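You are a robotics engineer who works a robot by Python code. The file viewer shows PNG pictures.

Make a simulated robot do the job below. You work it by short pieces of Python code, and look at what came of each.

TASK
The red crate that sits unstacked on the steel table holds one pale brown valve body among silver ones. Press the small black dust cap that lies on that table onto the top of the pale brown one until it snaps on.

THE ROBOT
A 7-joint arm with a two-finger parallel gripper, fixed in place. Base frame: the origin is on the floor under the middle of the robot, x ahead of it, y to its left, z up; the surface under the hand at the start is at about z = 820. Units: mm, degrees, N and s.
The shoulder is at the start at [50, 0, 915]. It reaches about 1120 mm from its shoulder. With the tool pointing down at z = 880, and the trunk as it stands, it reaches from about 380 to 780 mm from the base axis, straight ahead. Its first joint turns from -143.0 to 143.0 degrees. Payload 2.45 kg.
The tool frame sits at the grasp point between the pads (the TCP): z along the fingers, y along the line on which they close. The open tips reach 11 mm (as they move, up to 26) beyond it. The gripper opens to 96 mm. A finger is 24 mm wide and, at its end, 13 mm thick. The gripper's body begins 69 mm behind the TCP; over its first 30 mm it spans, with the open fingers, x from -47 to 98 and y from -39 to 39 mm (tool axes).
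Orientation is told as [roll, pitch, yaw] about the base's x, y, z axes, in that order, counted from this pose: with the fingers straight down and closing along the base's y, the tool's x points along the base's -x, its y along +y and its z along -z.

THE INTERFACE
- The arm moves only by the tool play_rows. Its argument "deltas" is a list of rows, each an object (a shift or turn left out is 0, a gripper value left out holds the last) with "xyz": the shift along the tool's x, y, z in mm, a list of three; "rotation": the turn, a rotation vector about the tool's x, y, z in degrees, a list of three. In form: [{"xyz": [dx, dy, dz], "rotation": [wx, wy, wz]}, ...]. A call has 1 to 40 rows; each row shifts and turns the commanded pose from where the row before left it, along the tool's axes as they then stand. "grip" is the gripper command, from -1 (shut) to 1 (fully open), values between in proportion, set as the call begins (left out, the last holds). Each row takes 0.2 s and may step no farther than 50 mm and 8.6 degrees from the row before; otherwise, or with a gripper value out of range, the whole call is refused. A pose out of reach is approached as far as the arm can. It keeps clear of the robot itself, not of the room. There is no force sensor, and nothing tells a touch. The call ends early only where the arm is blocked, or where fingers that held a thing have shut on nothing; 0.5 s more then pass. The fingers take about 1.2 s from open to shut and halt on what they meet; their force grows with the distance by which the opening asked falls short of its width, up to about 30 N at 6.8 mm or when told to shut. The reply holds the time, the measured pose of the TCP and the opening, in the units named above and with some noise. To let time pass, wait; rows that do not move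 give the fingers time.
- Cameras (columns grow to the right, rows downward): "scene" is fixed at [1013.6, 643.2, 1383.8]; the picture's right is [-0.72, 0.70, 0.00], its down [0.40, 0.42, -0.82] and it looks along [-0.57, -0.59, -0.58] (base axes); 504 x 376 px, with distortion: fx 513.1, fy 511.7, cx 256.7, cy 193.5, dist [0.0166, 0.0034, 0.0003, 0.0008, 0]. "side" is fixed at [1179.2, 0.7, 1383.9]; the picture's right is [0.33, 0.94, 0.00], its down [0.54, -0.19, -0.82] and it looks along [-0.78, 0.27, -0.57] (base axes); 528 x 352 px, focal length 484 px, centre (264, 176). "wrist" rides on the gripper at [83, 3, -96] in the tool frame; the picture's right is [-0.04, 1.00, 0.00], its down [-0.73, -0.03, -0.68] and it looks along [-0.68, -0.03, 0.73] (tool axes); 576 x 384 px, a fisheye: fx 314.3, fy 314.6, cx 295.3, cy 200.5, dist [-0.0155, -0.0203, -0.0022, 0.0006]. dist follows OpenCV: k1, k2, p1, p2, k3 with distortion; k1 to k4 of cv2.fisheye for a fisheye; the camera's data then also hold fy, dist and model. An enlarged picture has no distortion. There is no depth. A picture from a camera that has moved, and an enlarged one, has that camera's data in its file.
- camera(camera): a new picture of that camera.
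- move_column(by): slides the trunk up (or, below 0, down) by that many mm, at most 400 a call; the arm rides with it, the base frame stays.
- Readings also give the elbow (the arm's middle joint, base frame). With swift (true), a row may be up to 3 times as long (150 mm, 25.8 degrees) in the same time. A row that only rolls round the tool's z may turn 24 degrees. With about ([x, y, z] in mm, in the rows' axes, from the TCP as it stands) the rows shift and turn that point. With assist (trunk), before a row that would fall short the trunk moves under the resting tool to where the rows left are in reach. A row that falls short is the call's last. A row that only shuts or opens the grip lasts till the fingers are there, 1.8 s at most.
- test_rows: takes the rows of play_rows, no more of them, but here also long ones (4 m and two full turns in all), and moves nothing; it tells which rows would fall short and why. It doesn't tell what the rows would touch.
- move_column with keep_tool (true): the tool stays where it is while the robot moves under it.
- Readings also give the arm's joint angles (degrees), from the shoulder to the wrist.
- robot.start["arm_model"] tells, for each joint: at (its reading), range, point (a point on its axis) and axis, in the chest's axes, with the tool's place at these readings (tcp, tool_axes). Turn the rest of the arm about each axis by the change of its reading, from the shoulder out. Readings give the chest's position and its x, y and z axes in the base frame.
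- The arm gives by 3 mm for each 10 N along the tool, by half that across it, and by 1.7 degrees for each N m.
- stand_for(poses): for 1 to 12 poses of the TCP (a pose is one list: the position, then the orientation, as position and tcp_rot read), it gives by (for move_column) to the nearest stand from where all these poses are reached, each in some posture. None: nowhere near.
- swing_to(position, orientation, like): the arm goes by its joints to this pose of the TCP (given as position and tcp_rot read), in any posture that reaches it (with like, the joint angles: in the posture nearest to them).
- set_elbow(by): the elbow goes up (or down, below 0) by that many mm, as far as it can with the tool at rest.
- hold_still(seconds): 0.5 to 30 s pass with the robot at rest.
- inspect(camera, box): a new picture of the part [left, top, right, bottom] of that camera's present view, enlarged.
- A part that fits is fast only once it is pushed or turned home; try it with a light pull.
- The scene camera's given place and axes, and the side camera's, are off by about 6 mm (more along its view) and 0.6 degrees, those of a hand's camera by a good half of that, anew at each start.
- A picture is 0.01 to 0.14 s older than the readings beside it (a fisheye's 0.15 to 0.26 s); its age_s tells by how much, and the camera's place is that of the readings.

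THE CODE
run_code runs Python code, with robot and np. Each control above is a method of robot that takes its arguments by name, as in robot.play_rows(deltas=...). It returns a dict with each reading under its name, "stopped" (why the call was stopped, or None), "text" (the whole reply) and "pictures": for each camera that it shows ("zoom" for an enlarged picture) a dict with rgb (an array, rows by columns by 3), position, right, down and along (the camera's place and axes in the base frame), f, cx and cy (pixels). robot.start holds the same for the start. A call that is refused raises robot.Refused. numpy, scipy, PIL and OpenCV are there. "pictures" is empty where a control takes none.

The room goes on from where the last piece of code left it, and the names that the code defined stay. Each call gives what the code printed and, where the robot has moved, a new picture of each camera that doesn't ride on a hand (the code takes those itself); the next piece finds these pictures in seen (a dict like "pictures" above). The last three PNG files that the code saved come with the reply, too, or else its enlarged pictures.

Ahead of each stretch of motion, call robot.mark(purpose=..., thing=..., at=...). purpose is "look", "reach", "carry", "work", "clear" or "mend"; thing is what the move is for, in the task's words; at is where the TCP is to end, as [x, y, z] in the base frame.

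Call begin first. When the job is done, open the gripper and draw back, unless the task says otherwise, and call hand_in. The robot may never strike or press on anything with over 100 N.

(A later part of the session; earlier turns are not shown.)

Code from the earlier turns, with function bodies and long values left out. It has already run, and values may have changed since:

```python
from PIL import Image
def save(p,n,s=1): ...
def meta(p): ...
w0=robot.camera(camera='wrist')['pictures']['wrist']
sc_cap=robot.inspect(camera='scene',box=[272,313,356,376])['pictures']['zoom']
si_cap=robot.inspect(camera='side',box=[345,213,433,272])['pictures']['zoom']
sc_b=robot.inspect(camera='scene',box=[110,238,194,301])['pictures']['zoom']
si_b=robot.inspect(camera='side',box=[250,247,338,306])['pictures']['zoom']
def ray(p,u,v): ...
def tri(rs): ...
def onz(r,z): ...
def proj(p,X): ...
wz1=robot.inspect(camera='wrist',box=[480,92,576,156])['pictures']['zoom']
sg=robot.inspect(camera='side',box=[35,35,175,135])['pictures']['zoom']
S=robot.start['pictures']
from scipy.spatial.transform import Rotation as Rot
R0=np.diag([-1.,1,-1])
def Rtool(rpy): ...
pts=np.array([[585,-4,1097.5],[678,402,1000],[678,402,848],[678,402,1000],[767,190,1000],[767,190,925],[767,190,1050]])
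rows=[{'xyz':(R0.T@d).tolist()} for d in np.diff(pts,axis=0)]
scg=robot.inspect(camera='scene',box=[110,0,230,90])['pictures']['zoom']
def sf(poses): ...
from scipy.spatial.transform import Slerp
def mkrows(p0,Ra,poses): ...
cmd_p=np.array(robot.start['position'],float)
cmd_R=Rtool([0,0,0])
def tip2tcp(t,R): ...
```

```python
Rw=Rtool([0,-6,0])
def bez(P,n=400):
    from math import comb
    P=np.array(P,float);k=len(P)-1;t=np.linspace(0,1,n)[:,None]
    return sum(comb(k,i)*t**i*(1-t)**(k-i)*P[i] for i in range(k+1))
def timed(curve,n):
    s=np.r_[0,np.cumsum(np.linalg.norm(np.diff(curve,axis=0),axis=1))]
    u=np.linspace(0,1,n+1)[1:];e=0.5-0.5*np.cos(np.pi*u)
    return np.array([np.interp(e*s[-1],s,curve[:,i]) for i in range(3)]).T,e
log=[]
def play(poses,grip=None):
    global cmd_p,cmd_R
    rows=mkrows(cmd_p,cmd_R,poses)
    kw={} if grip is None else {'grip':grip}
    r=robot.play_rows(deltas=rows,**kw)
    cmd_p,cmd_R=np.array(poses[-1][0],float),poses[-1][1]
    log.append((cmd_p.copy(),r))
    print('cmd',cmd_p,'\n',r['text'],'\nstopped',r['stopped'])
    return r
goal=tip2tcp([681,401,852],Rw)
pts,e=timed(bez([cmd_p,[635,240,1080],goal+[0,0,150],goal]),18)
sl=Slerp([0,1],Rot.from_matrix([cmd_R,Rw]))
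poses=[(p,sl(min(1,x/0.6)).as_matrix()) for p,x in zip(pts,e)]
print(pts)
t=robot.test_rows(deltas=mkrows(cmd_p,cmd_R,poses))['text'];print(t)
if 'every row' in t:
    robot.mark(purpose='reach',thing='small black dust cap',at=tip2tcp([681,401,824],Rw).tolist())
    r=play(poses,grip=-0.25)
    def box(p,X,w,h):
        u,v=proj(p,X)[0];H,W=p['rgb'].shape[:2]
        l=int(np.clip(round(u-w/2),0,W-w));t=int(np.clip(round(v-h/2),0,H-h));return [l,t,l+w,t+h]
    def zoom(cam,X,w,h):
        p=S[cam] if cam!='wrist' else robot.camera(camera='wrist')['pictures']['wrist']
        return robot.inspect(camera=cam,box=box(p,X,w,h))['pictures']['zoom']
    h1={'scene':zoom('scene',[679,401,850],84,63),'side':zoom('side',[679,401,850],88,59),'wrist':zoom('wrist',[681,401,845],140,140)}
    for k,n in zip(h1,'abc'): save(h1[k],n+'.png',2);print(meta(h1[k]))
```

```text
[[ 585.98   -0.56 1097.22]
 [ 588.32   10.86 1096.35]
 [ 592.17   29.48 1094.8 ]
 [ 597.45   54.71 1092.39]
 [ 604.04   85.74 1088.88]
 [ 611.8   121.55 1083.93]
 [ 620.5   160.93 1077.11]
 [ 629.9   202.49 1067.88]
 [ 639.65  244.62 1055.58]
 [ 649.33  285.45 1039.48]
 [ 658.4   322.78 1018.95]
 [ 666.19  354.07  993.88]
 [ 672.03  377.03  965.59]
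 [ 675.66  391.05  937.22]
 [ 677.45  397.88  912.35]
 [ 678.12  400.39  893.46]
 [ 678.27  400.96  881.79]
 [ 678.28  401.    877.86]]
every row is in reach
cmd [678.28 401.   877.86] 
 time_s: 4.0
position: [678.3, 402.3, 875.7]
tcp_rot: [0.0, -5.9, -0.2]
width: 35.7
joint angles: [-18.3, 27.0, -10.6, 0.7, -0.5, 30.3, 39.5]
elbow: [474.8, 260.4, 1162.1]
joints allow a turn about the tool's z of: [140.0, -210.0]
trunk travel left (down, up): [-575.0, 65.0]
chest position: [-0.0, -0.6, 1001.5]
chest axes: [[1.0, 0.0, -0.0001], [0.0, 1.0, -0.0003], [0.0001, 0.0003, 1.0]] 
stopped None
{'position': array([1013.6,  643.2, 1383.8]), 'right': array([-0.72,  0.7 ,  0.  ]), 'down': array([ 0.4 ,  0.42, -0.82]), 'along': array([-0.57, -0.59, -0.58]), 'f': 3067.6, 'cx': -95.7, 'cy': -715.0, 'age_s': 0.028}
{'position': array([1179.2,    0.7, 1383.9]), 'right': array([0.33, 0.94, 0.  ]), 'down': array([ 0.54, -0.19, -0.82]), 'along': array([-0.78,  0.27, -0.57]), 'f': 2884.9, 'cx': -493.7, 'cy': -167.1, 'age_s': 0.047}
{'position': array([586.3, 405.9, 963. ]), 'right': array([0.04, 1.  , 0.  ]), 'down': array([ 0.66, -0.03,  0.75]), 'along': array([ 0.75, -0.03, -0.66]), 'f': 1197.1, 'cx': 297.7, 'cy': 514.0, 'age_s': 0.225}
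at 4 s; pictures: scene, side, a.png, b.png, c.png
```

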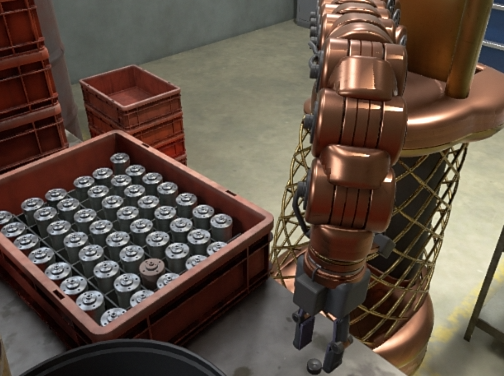

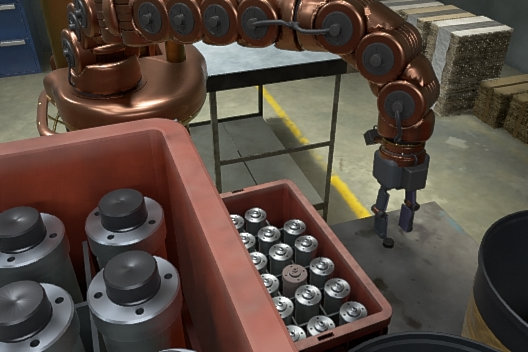

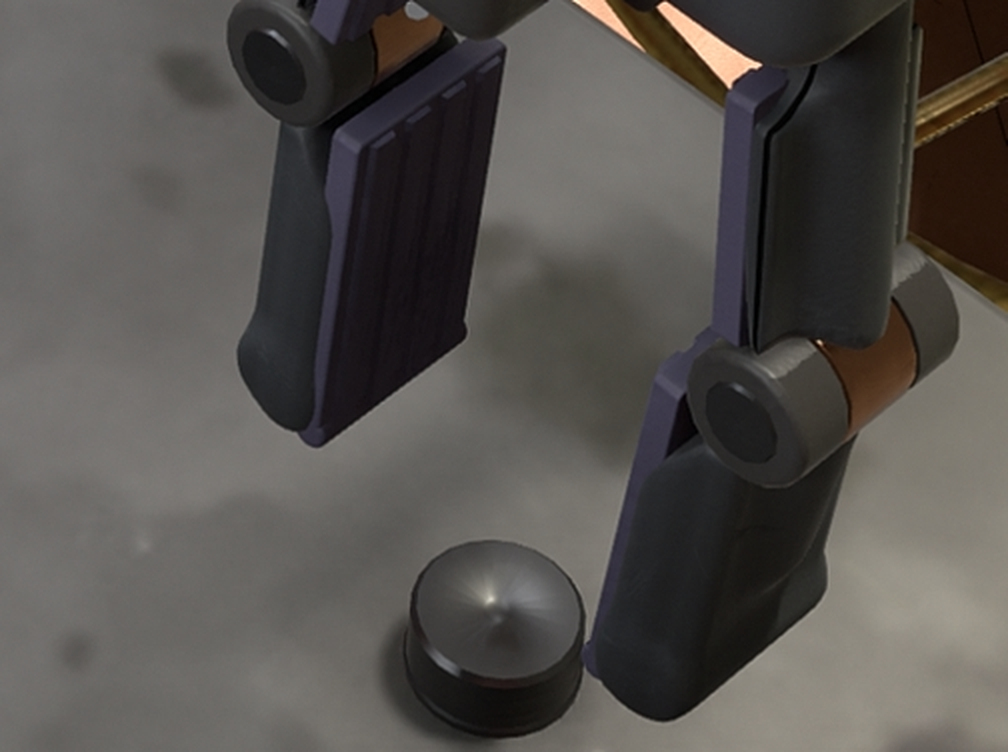

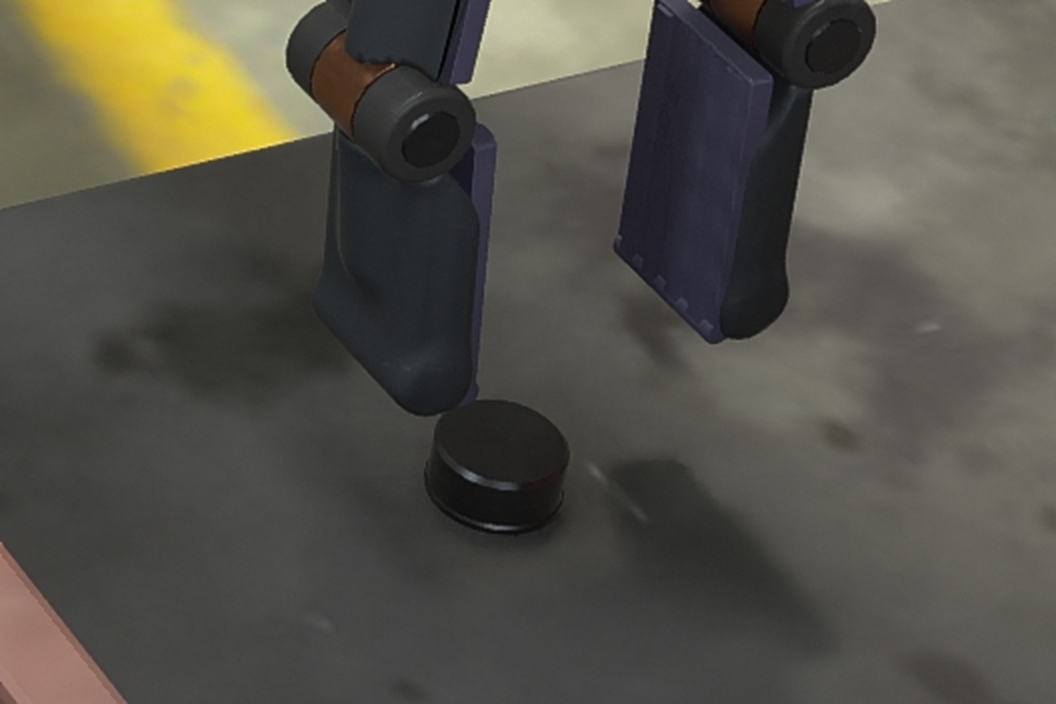

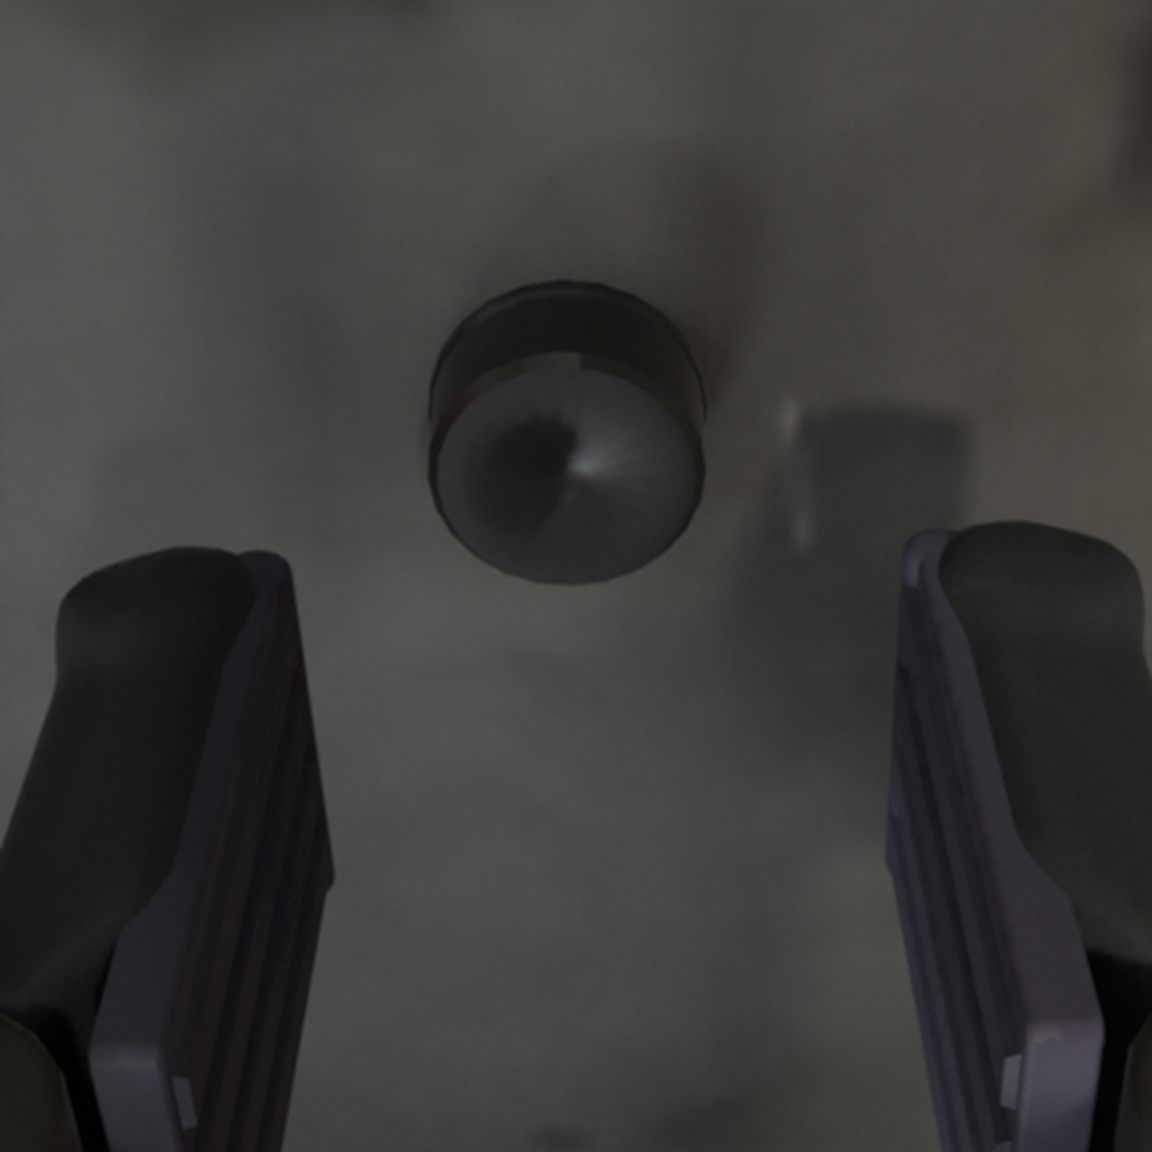

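```python
def T2(H,a,b): 
    X,e=tri([ray(H['scene'],a[0]/2,a[1]/2),ray(H['side'],b[0]/2,b[1]/2)]);return X,round(float(e[0]),2)
print('captop',T2(h1,(497,608),(502,441)))
print('-y +x corner',T2(h1,(321,444),(477,398)))
print('+y +x corner',T2(h1,(585,668),(711,342)))
print('knuckle -y',T2(h1,(272,66),(431,139)))
print('knuckle +y',T2(h1,(740,422),(833,46)))
def ony(r,y): o,d=r;return o+d*(y-o[1])/d[1]
a=T2(h1,(321,444),(477,398))[0];b=T2(h1,(585,668),(711,342))[0]
print('-y -x',ony(ray(h1['scene'],466/2,336/2),a[1])-ony(ray(h1['scene'],321/2,444/2),a[1]))
print('+y -x',ony(ray(h1['side'],614/2,248/2),b[1])-ony(ray(h1['side'],711/2,342/2),b[1]))
from PIL import ImageDraw
def circ(c,r,n=90,R=np.eye(3)):
    t=np.linspace(0,2*np.pi,n);return np.array(c)+(R@np.c_[r*np.cos(t),r*np.sin(t),0*t].T).T
def crop(p,X,half,s,curves=(),gam=0.6):
    u,v=proj(p,X)[0];l=int(u-half);t=int(v-half)
    a=(255*(p['rgb']/255.)**gam).astype(np.uint8)
    im=Image.fromarray(a).crop((l,t,l+2*half,t+2*half)).resize((2*half*s,2*half*s),Image.BICUBIC)
    d=ImageDraw.Draw(im)
    for cv,col in curves:
        for q in (proj(p,cv)-[l,t])*s: d.ellipse([q[0]-1,q[1]-1,q[0]+1,q[1]+1],fill=col)
    return im
for k,uv,n,half,s in [('scene',(497,608),'a',70,6),('side',(502,441),'b',56,8),('wrist',(568,474),'c',100,4)]:
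    c=onz(ray(h1[k],uv[0]/2,uv[1]/2),830);print(k,c)
    crop(h1[k],c-[0,0,4],half,s,[(circ(c,8.5),'yellow'),(circ(c-[0,0,0.8],9.1),'red'),(circ(c-[0,0,9],9.5),'cyan')]).save(n+'.png')
print('wrist 2-view',tri([ray(wz1,601/2,623/2),ray(h1['wrist'],568/2,474/2)]))
Rm=Rtool(r['tcp_rot']);pm=np.array(r['position'])
for sx in(11,-11):
    for sy in(-17.85,17.85): print(sx,sy,pm+Rm@[sx,sy,25.5],proj(h1['wrist'],pm+Rm@[sx,sy,25.5])*2)
```

```text
captop (array([677.76, 401.78, 830.06]), 0.95)
-y +x corner (array([690.16, 386.16, 853.61]), 0.71)
+y +x corner (array([690.98, 422.81, 853.41]), 0.89)
knuckle -y (array([686.93, 373.71, 899.7 ]), 1.01)
knuckle +y (array([687.71, 434.78, 900.04]), 0.71)
-y -x [-23.3    0.    -2.92]
+y -x [-23.78   0.    -2.14]
scene [678.81 402.19 830.  ]
side [676.46 402.02 830.  ]
wrist [681.67 400.27 830.  ]
wrist 2-view (array([683.37, 400.38, 829.4 ]), [np.float64(1.0494314808817995), np.float64(1.0494314808818952)])
11 -17.85 [669.92 384.48 849.2 ] [[283.27 513.43]]
11 17.85 [670.04 420.18 849.2 ] [[902.07 492.71]]
-11 -17.85 [691.8  384.4  851.47] [[327.12 815.1 ]]
-11 17.85 [691.93 420.1  851.47] [[885.56 798.39]]
at 4 s; pictures: a.png, b.png, c.png
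```

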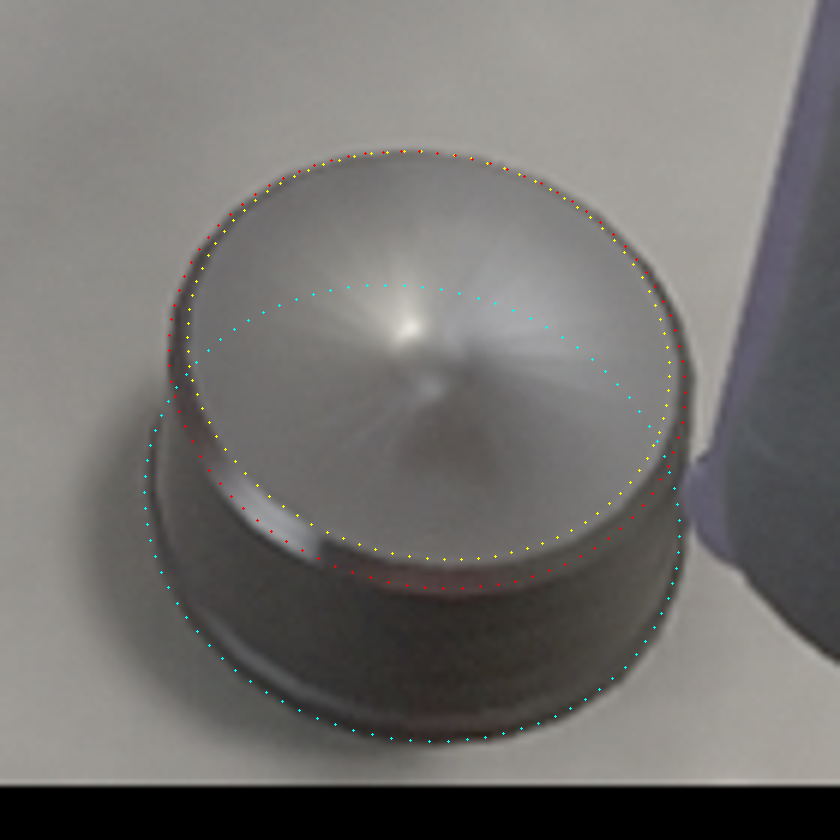

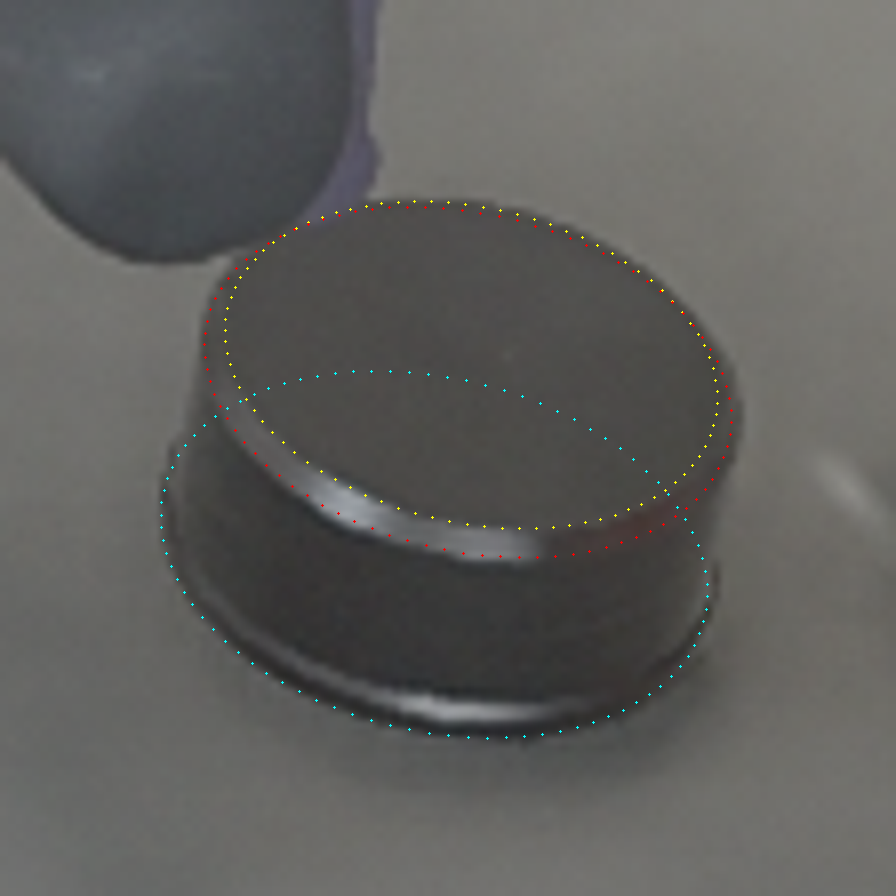

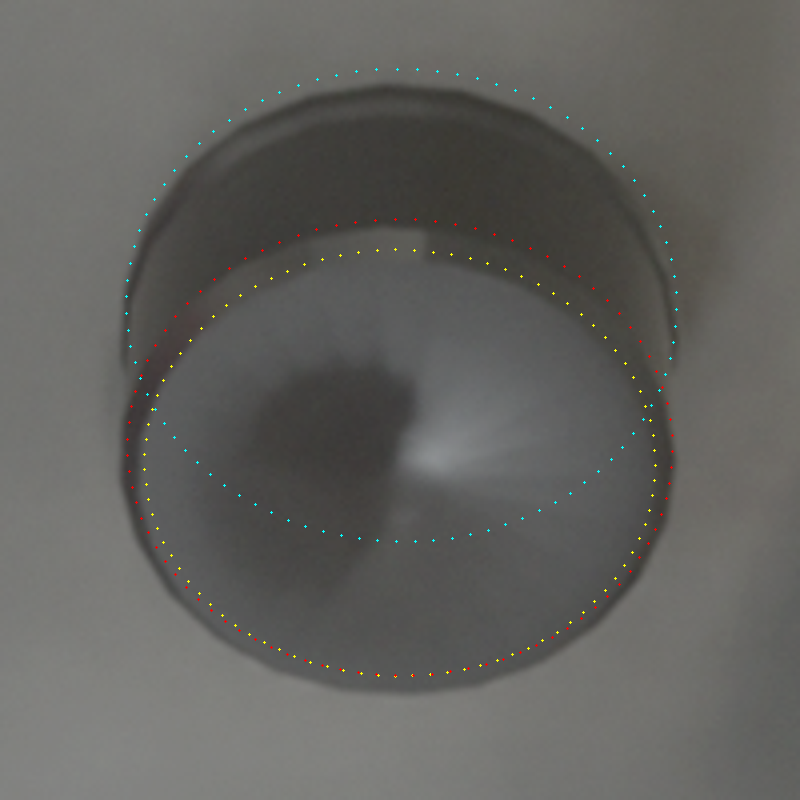

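```python
def line(d,n,grip=None,R=None):
    pts,e=timed(bez([cmd_p,cmd_p+np.array(d,float)]),n)
    return play([(p,cmd_R if R is None else R) for p in pts],grip)
goal=cmd_p+[-0.8,-2.5,-27.6]
robot.mark(purpose='reach',thing='small black dust cap',at=goal.tolist())
r=line(goal-cmd_p,5)
h2={'scene':zoom('scene',[679,401,850],84,63),'side':zoom('side',[679,401,850],88,59),'wrist':zoom('wrist',[681,401,830],140,140)}
for k,n in zip(h2,'abc'): save(h2[k],n+'.png',2)
```

```text
cmd [677.48 398.5  850.26] 
 time_s: 5.5
position: [676.7, 399.4, 849.2]
tcp_rot: [0.1, -6.0, -0.2]
width: 35.7
joint angles: [-17.8, 27.0, -10.9, 2.1, -0.5, 28.5, 39.7]
elbow: [473.8, 257.0, 1153.2]
joints allow a turn about the tool's z of: [140.0, -210.0]
trunk travel left (down, up): [-575.0, 65.0]
chest position: [-0.0, -0.6, 1001.5]
chest axes: [[1.0, 0.0, -0.0001], [0.0, 1.0, -0.0003], [0.0001, 0.0003, 1.0]] 
stopped None
at 5 s; pictures: scene, side, a.png, b.png, c.png
```

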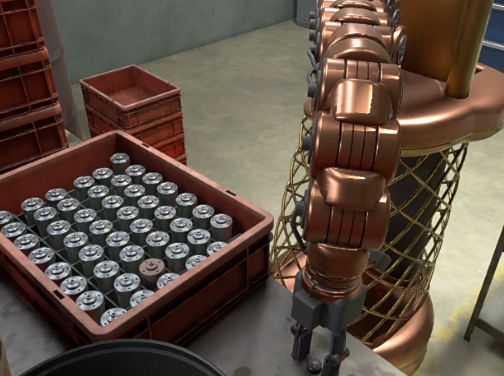

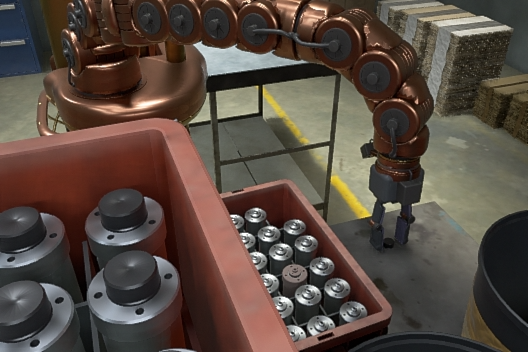

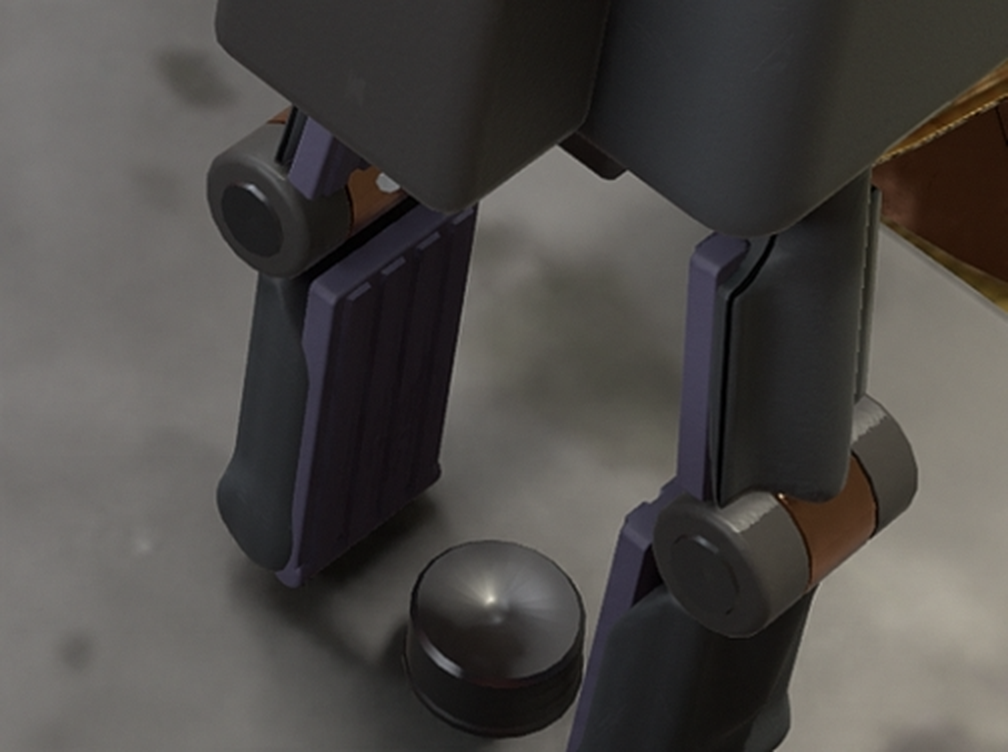

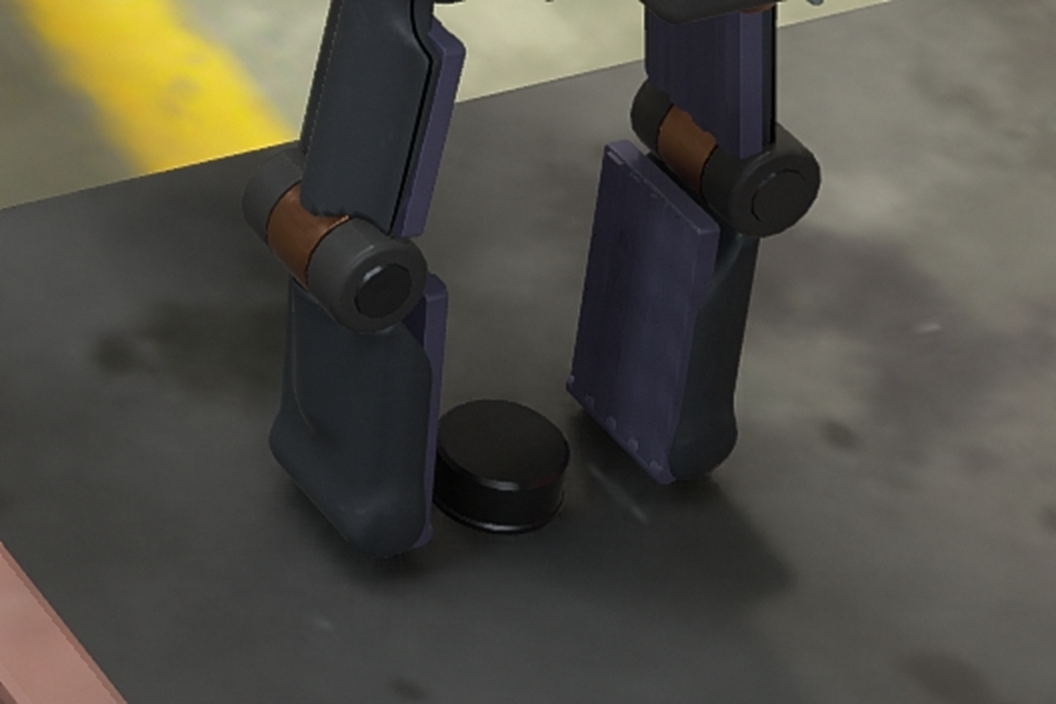

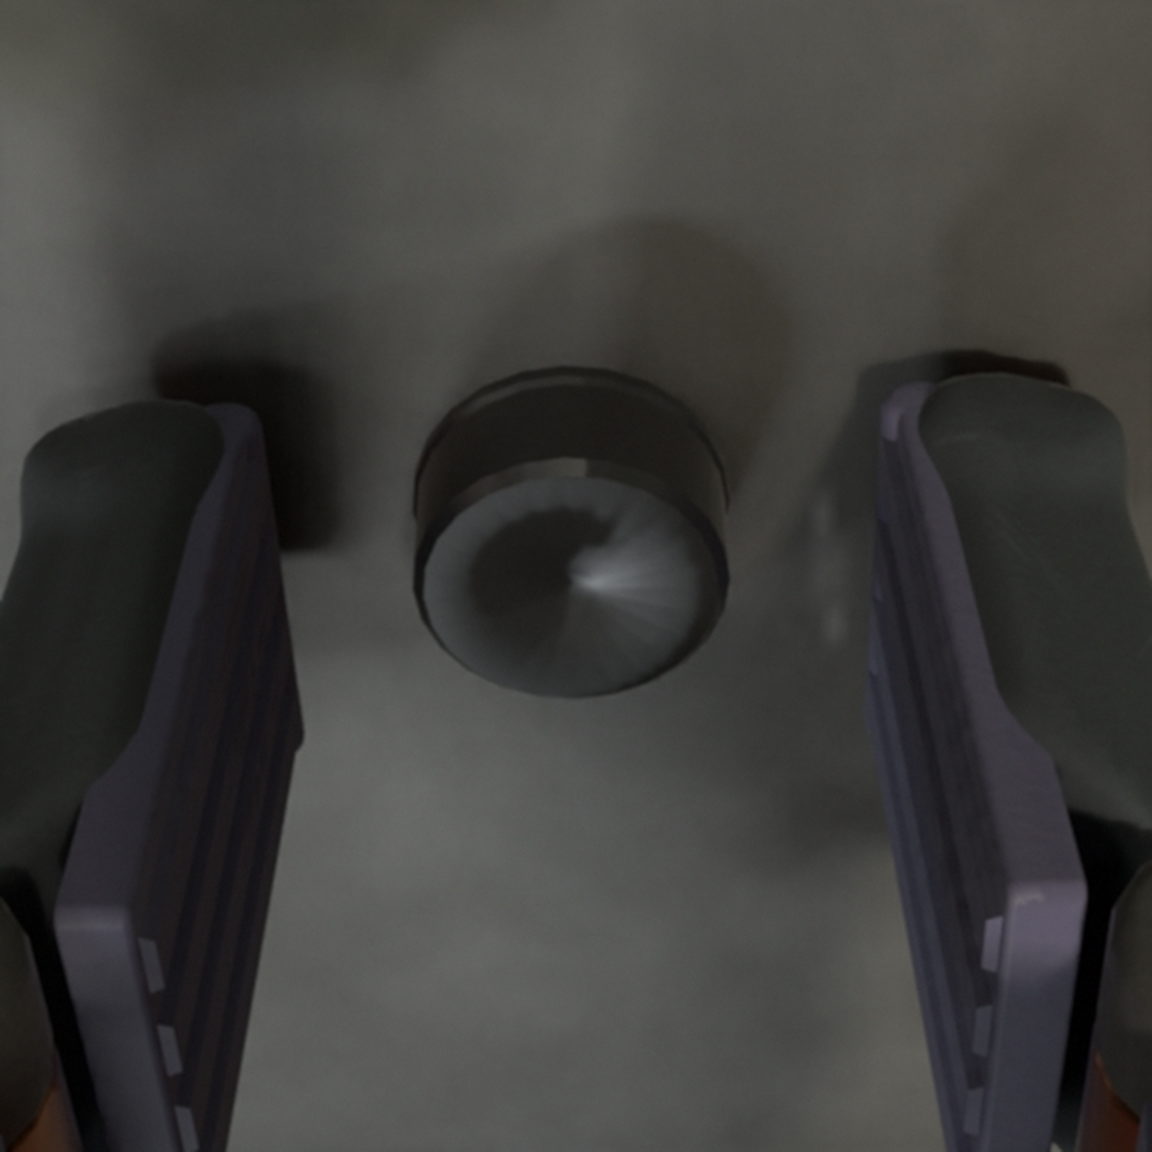

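```python
print('-y +x corner',T2(h2,(299,585),(430,541)))
print('knuckle -y',T2(h2,(252,220),(383,291)))
print('knuckle +y',T2(h2,(704,572),(780,196)))
print('knuckle start -y',tri([ray(scg,230/2,262/2),ray(sg,170/2,418/2)]))
print('knuckle start +y',tri([ray(scg,622/2,423/2),ray(sg,884/2,324/2)]))
for i in range(4): print(robot.camera(camera='wrist')['pictures']['wrist']['position'])
print(robot.camera(camera='wrist')['text'])
```

```text
-y +x corner (array([689.08, 383.79, 826.84]), 0.77)
knuckle -y (array([685.7 , 371.38, 873.  ]), 1.07)
knuckle +y (array([686.76, 432.4 , 873.84]), 0.65)
knuckle start -y (array([ 592.17,  -58.56, 1130.57]), [np.float64(3.1314027402593347), np.float64(3.131402740259328)])
knuckle start +y (array([ 593.89,   62.72, 1131.28]), [np.float64(2.6889473189844444), np.float64(2.6889473189842206)])
[585.3 404.3 936.6]
[585.3 404.3 936.6]
[585.3 404.3 936.6]
[585.3 404.3 936.6]
taken
at 5 s; pictures: none, as the robot has not moved
```

```python
robot.mark(purpose='reach',thing='small black dust cap',at=(cmd_p+[0,0,-0.7]).tolist())
g=cmd_p+[0,0,-0.7]
r=play([(g,cmd_R)]*4,grip=-1)
h3={'scene':zoom('scene',[679,401,850],84,63),'side':zoom('side',[679,401,850],88,59),'wrist':zoom('wrist',[681,401,830],140,140)}
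for k,n in zip(h3,'abc'): save(h3[k],n+'.png',2)
```

```text
cmd [677.48 398.5  849.56] 
 time_s: 7.0
position: [676.3, 399.3, 848.9]
tcp_rot: [0.1, -6.0, -0.2]
width: 20.7
joint angles: [-17.8, 26.9, -10.9, 2.1, -0.4, 28.5, 39.7]
elbow: [473.8, 257.0, 1153.2]
joints allow a turn about the tool's z of: [140.0, -210.0]
trunk travel left (down, up): [-575.0, 65.0]
chest position: [-0.1, -0.7, 1001.5]
chest axes: [[1.0, 0.0, 0.0], [0.0, 1.0, -0.0002], [0.0, 0.0002, 1.0]] 
stopped None
at 7 s; pictures: scene, side, a.png, b.png, c.png
```

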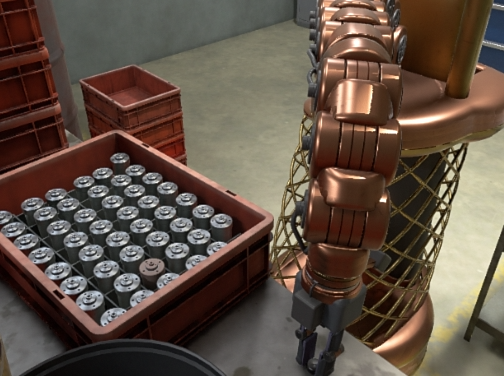

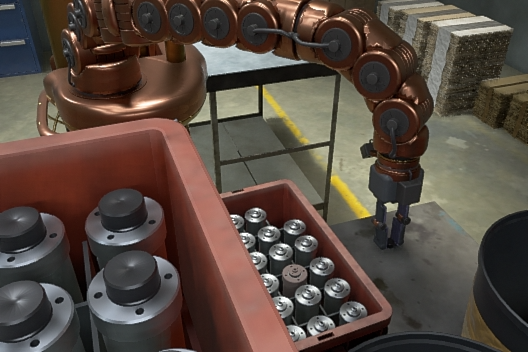

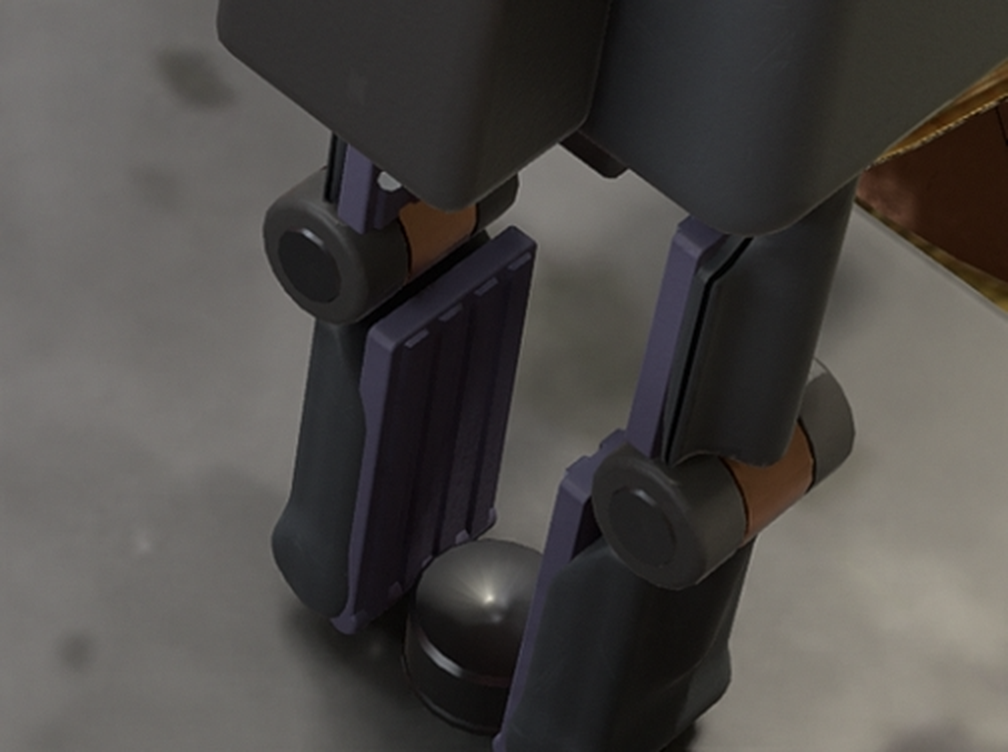

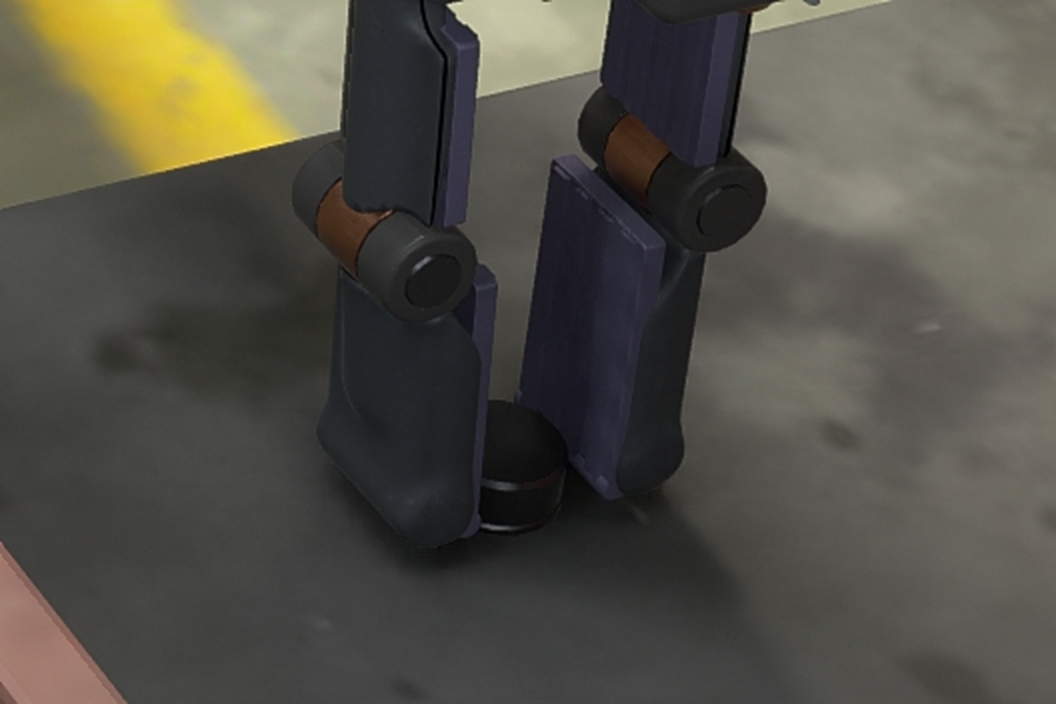

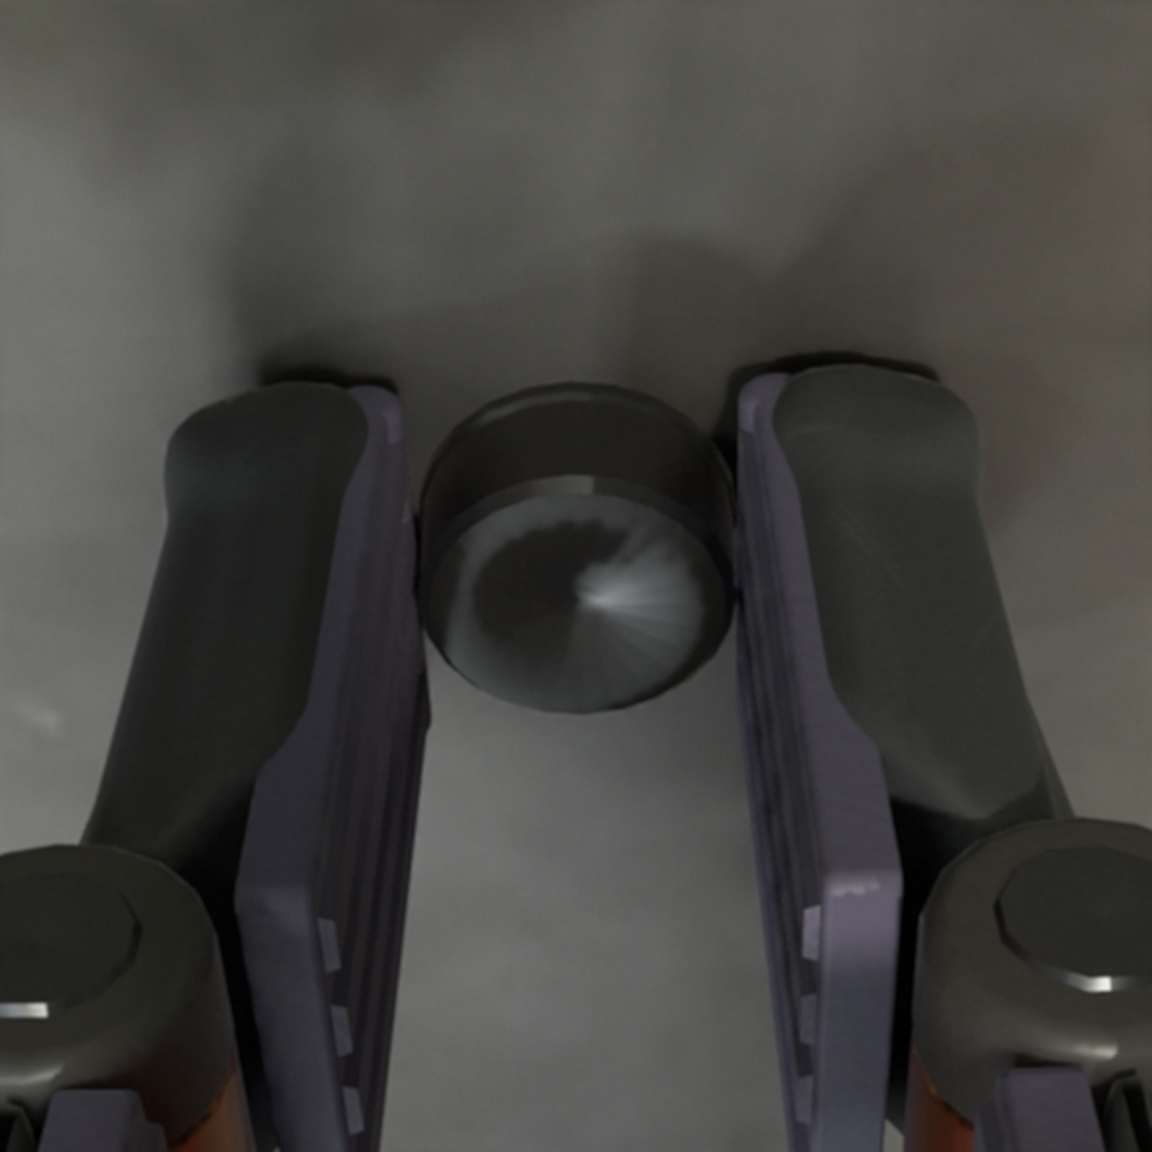

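```python
goal=np.array([767.1,187.1,959.])
cv=bez([cmd_p,cmd_p+[0,0,175],[700,300,1020],goal+[0,0,65],goal])
m=(cv[:,1]<300)&(cv[:,1]>212);print('min cap-bottom z near rim',cv[m,2].min()-29)
pts,e=timed(cv,16);poses=[(p,Rw) for p in pts]
t=robot.test_rows(deltas=mkrows(cmd_p,cmd_R,poses))['text'];print(t)
if 'every row' in t and cv[m,2].min()-29>955:
    robot.mark(purpose='carry',thing='small black dust cap',at=goal.tolist())
    r=play(poses)
    B=np.array([767.37,190.37,914.35])
    def shots():
        return {'scene':zoom('scene',B+[0,0,20],84,63),'side':zoom('side',B+[0,0,20],88,59),'wrist':zoom('wrist',cmd_p+[3,2,-32],140,140)}
    h4=shots()
    for k,n in zip(h4,'abc'): save(h4[k],n+'.png',2)
```

```text
min cap-bottom z near rim 968.7606280167366
every row is in reach
cmd [767.1 187.1 959. ] 
 time_s: 10.7
position: [767.5, 188.5, 958.7]
tcp_rot: [0.1, -6.0, -0.2]
width: 20.7
joint angles: [-8.2, 24.5, -4.7, 1.0, 0.8, 32.2, 17.7]
elbow: [520.3, 118.0, 1220.0]
joints allow a turn about the tool's z of: [160.0, -190.0]
trunk travel left (down, up): [-575.0, 65.0]
chest position: [-0.0, -0.8, 1001.5]
chest axes: [[1.0, 0.0, -0.0001], [0.0, 1.0, -0.0001], [0.0001, 0.0001, 1.0]] 
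stopped None
at 11 s; pictures: scene, side, a.png, b.png, c.png
```

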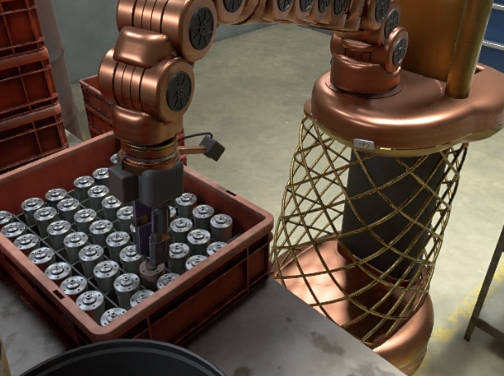

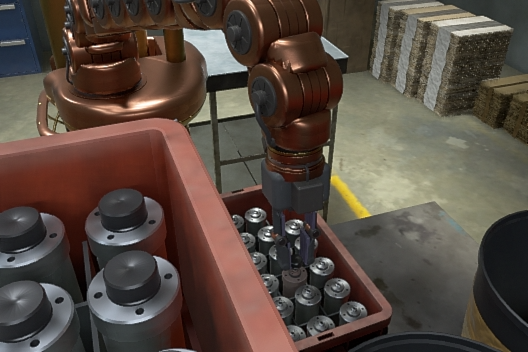

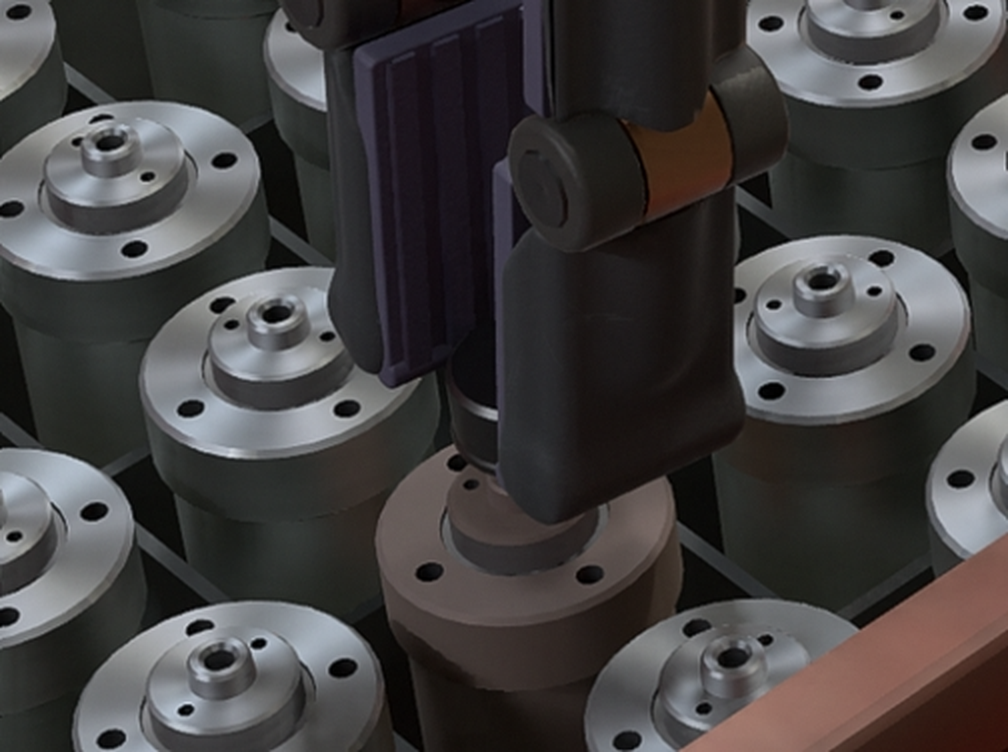

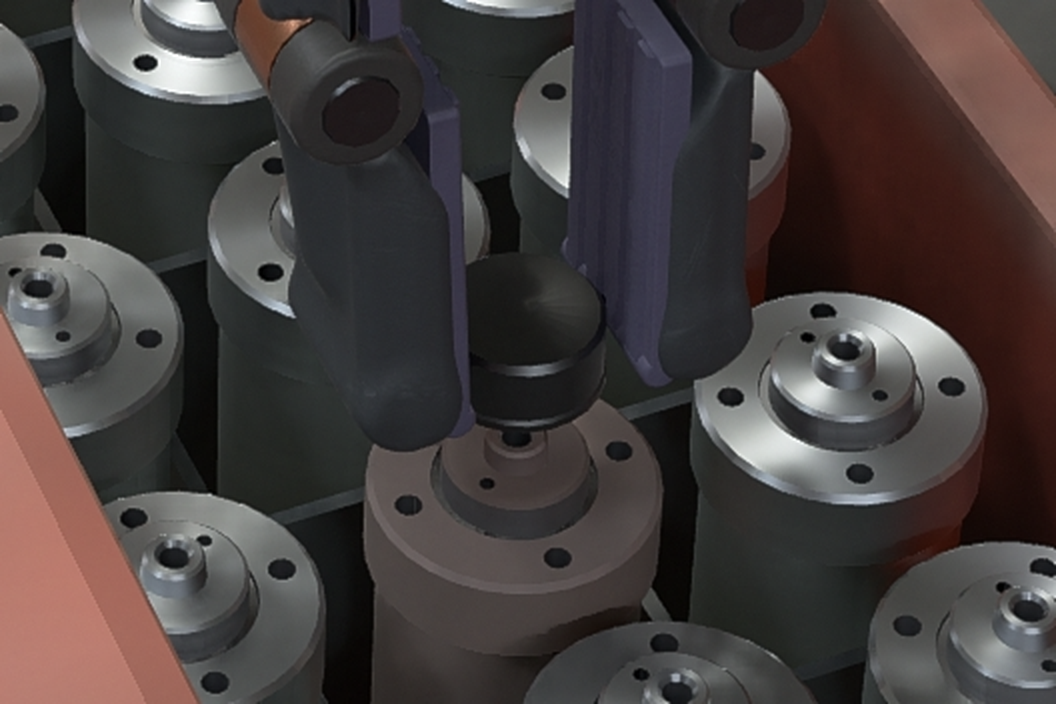

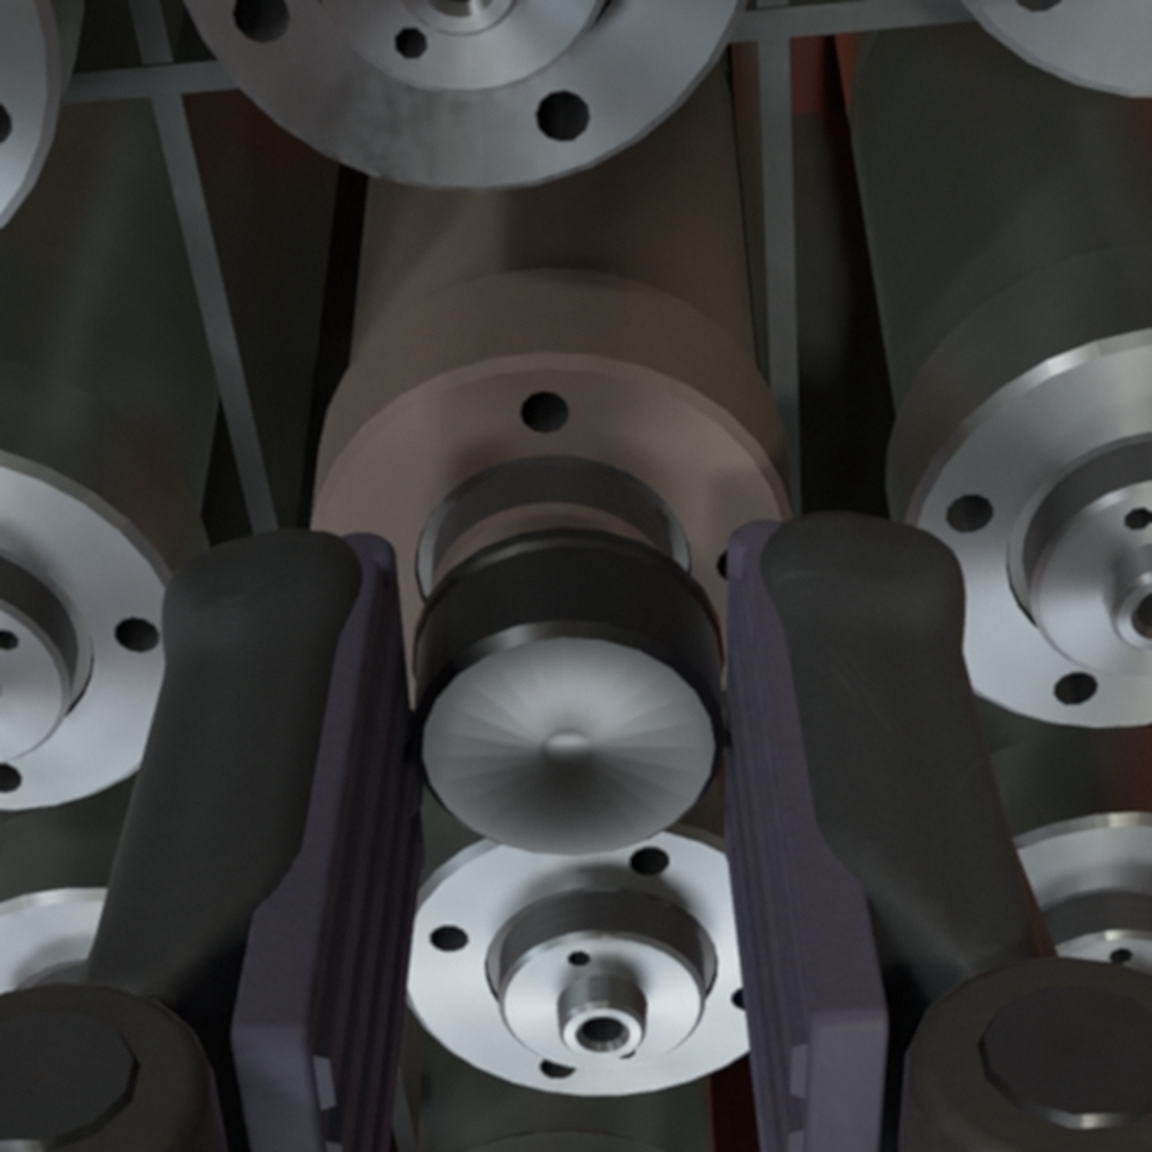

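```python
from scipy.optimize import least_squares
def shifted(p,d): q=dict(p);q['position']=np.array(p['position'])+d;return q
holes={'+x':B+[12.5,-0.1,0],'+y':B+[0.1,12.5,0],'-x':B+[-12.5,0.1,0],'-y':B+[-0.1,-12.5,0]}
def fitshift(p,obs,w=0.05):
    f=lambda d:np.r_[np.concatenate([proj(shifted(p,d),X)[0]-np.array(uv)/2 for X,uv in obs]),w*d]
    s=least_squares(f,np.zeros(3));return s.x,s.fun[:-3]
dsc,e=fitshift(sc_b,[(holes['+x'],(405,393)),(holes['+y'],(566,395)),(holes['-x'],(594,286)),(holes['-y'],(436,283))],0.5);print(dsc,e)
dsi,e=fitshift(si_b,[(holes['+x'],(581,390)),(holes['+y'],(643,284)),(holes['-x'],(496,232)),(holes['-y'],(432,337))],0.5);print(dsi,e)
def fixH(H): return {'scene':shifted(H['scene'],dsc),'side':shifted(H['side'],dsi),'wrist':H['wrist']}
H0={'scene':shifted(sc_b,dsc),'side':shifted(si_b,dsi)}
# neighbour on the +x side
nip=T2(H0,(195,480),(701,523));print(nip)
n1=T2(H0,(319,488),(688,476));n2=T2(H0,(177,447),(579,568));print(n1,n2)
m1=T2(H0,(602,561),(755,230));m2=T2(H0,(672,448),(755,230));print(m1,m2)
dw,e=fitshift(h4['wrist'],[(holes['-x'],(544.5,412)),(nip[0],(602,1033)),(n1[0],(650,861)),(n2[0],(449,938)),(m2[0],(969,513))]);print('wrist',dw,e)
H=fixH(h4)
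print('h3 knuckles',T2(h3,(307,265),(433,283)),T2(h3,(643,524),(725,213)))
print('h4 knuckle +y',T2(h4,(541,189),(767,13)))
```

```text
[-0.85 -0.16  0.82] [-0.16  0.14 -0.34  0.54  0.09 -0.46  0.45 -0.3 ]
[ 0.71  0.3  -0.93] [ 0.05 -0.15 -0.37 -0.41  0.06  0.46  0.28  0.16]
(array([806.7 , 192.17, 920.84]), 0.15)
(array([794.91, 196.21, 914.36]), 0.18) (array([802.62, 180.24, 914.29]), 0.31)
(array([770.67, 218.9 , 911.8 ]), 6.76) (array([764.17, 217.92, 914.64]), 0.19)
wrist [-6.73  2.64 -3.86] [ 0.7  -0.32 -0.6  -1.69 -0.83 -0.38 -2.13 -0.71  2.28  2.68]
h3 knuckles (array([685.7 , 379.07, 872.39]), 0.91) (array([686.14, 424.2 , 872.75]), 0.53)
h4 knuckle +y (array([772.57, 214.26, 979.71]), 1.22)
at 11 s; pictures: none, as the robot has not moved
```

```python
def moved(p,x):
    q=shifted(p,x[:3]);R=Rot.from_rotvec(x[3:],degrees=True).as_matrix()
    for k in('right','down','along'): q[k]=R@np.array(p[k])
    return q
def fitpose(p,obs):
    f=lambda x:np.r_[np.concatenate([proj(moved(p,x),X)[0]-np.array(uv)/2 for X,uv in obs]),0.05*x[:3],0.7*x[3:]]
    s=least_squares(f,np.zeros(6));return s.x,s.fun[:-6]
k1=T2(H0,(746,212),(449,110));k2=T2(H0,(708,117),(294,105));k3=T2(H0,(749,126),(363,63));print(k1,k2,k3)
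obs=[(holes['-x'],(544.5,412)),(nip[0],(602,1031)),(n1[0],(650,861)),(n2[0],(449,938)),(m2[0],(969,513)),(k1[0],(563,116)),(k2[0],(261,15)),(k3[0],(411,43))]
xw,e=fitpose(h4['wrist'],obs);print(xw,e)
H['wrist']=moved(h4['wrist'],xw)
C,e=tri([ray(H['side'],524/2,309/2),ray(H['wrist'],568/2,748/2)]);print('cap top',C,e,'rel',C-B)
def capcurves(c): return [(circ(c,8.6),'yellow'),(circ(c-[0,0,0.8],9.25),'red'),(circ(c-[0,0,8.9],9.5),'cyan')]
def bodycurves(B): return [(circ(B,16.1),'lime'),(circ(B+[0,0,3.6],8.1),'magenta'),(circ(B,9.2),'lime')]
for k,n,half,s in [('scene','a',100,5),('side','b',100,5),('wrist','c',165,3)]:
    crop(H[k],B+[0,0,10],half,s,capcurves(C)+bodycurves(B)).save(n+'.png')
```

```text
(array([735.41, 192.59, 914.64]), 0.17) (array([728.66, 176.13, 914.47]), 0.27) (array([728.61, 184.57, 918.38]), 0.23)
[-5.36  2.47 -1.05  0.3   0.94 -0.27] [ 0.26 -1.27  0.69 -0.39 -0.24 -0.26 -0.77  0.5   0.29  0.45  0.32  1.33
 -0.11  0.71 -0.42 -1.13]
cap top [764.01 191.64 936.4 ] [np.float64(0.3619981075063426), np.float64(0.3619981075064022)] rel [-3.36  1.27 22.05]
at 11 s; pictures: a.png, b.png, c.png
```

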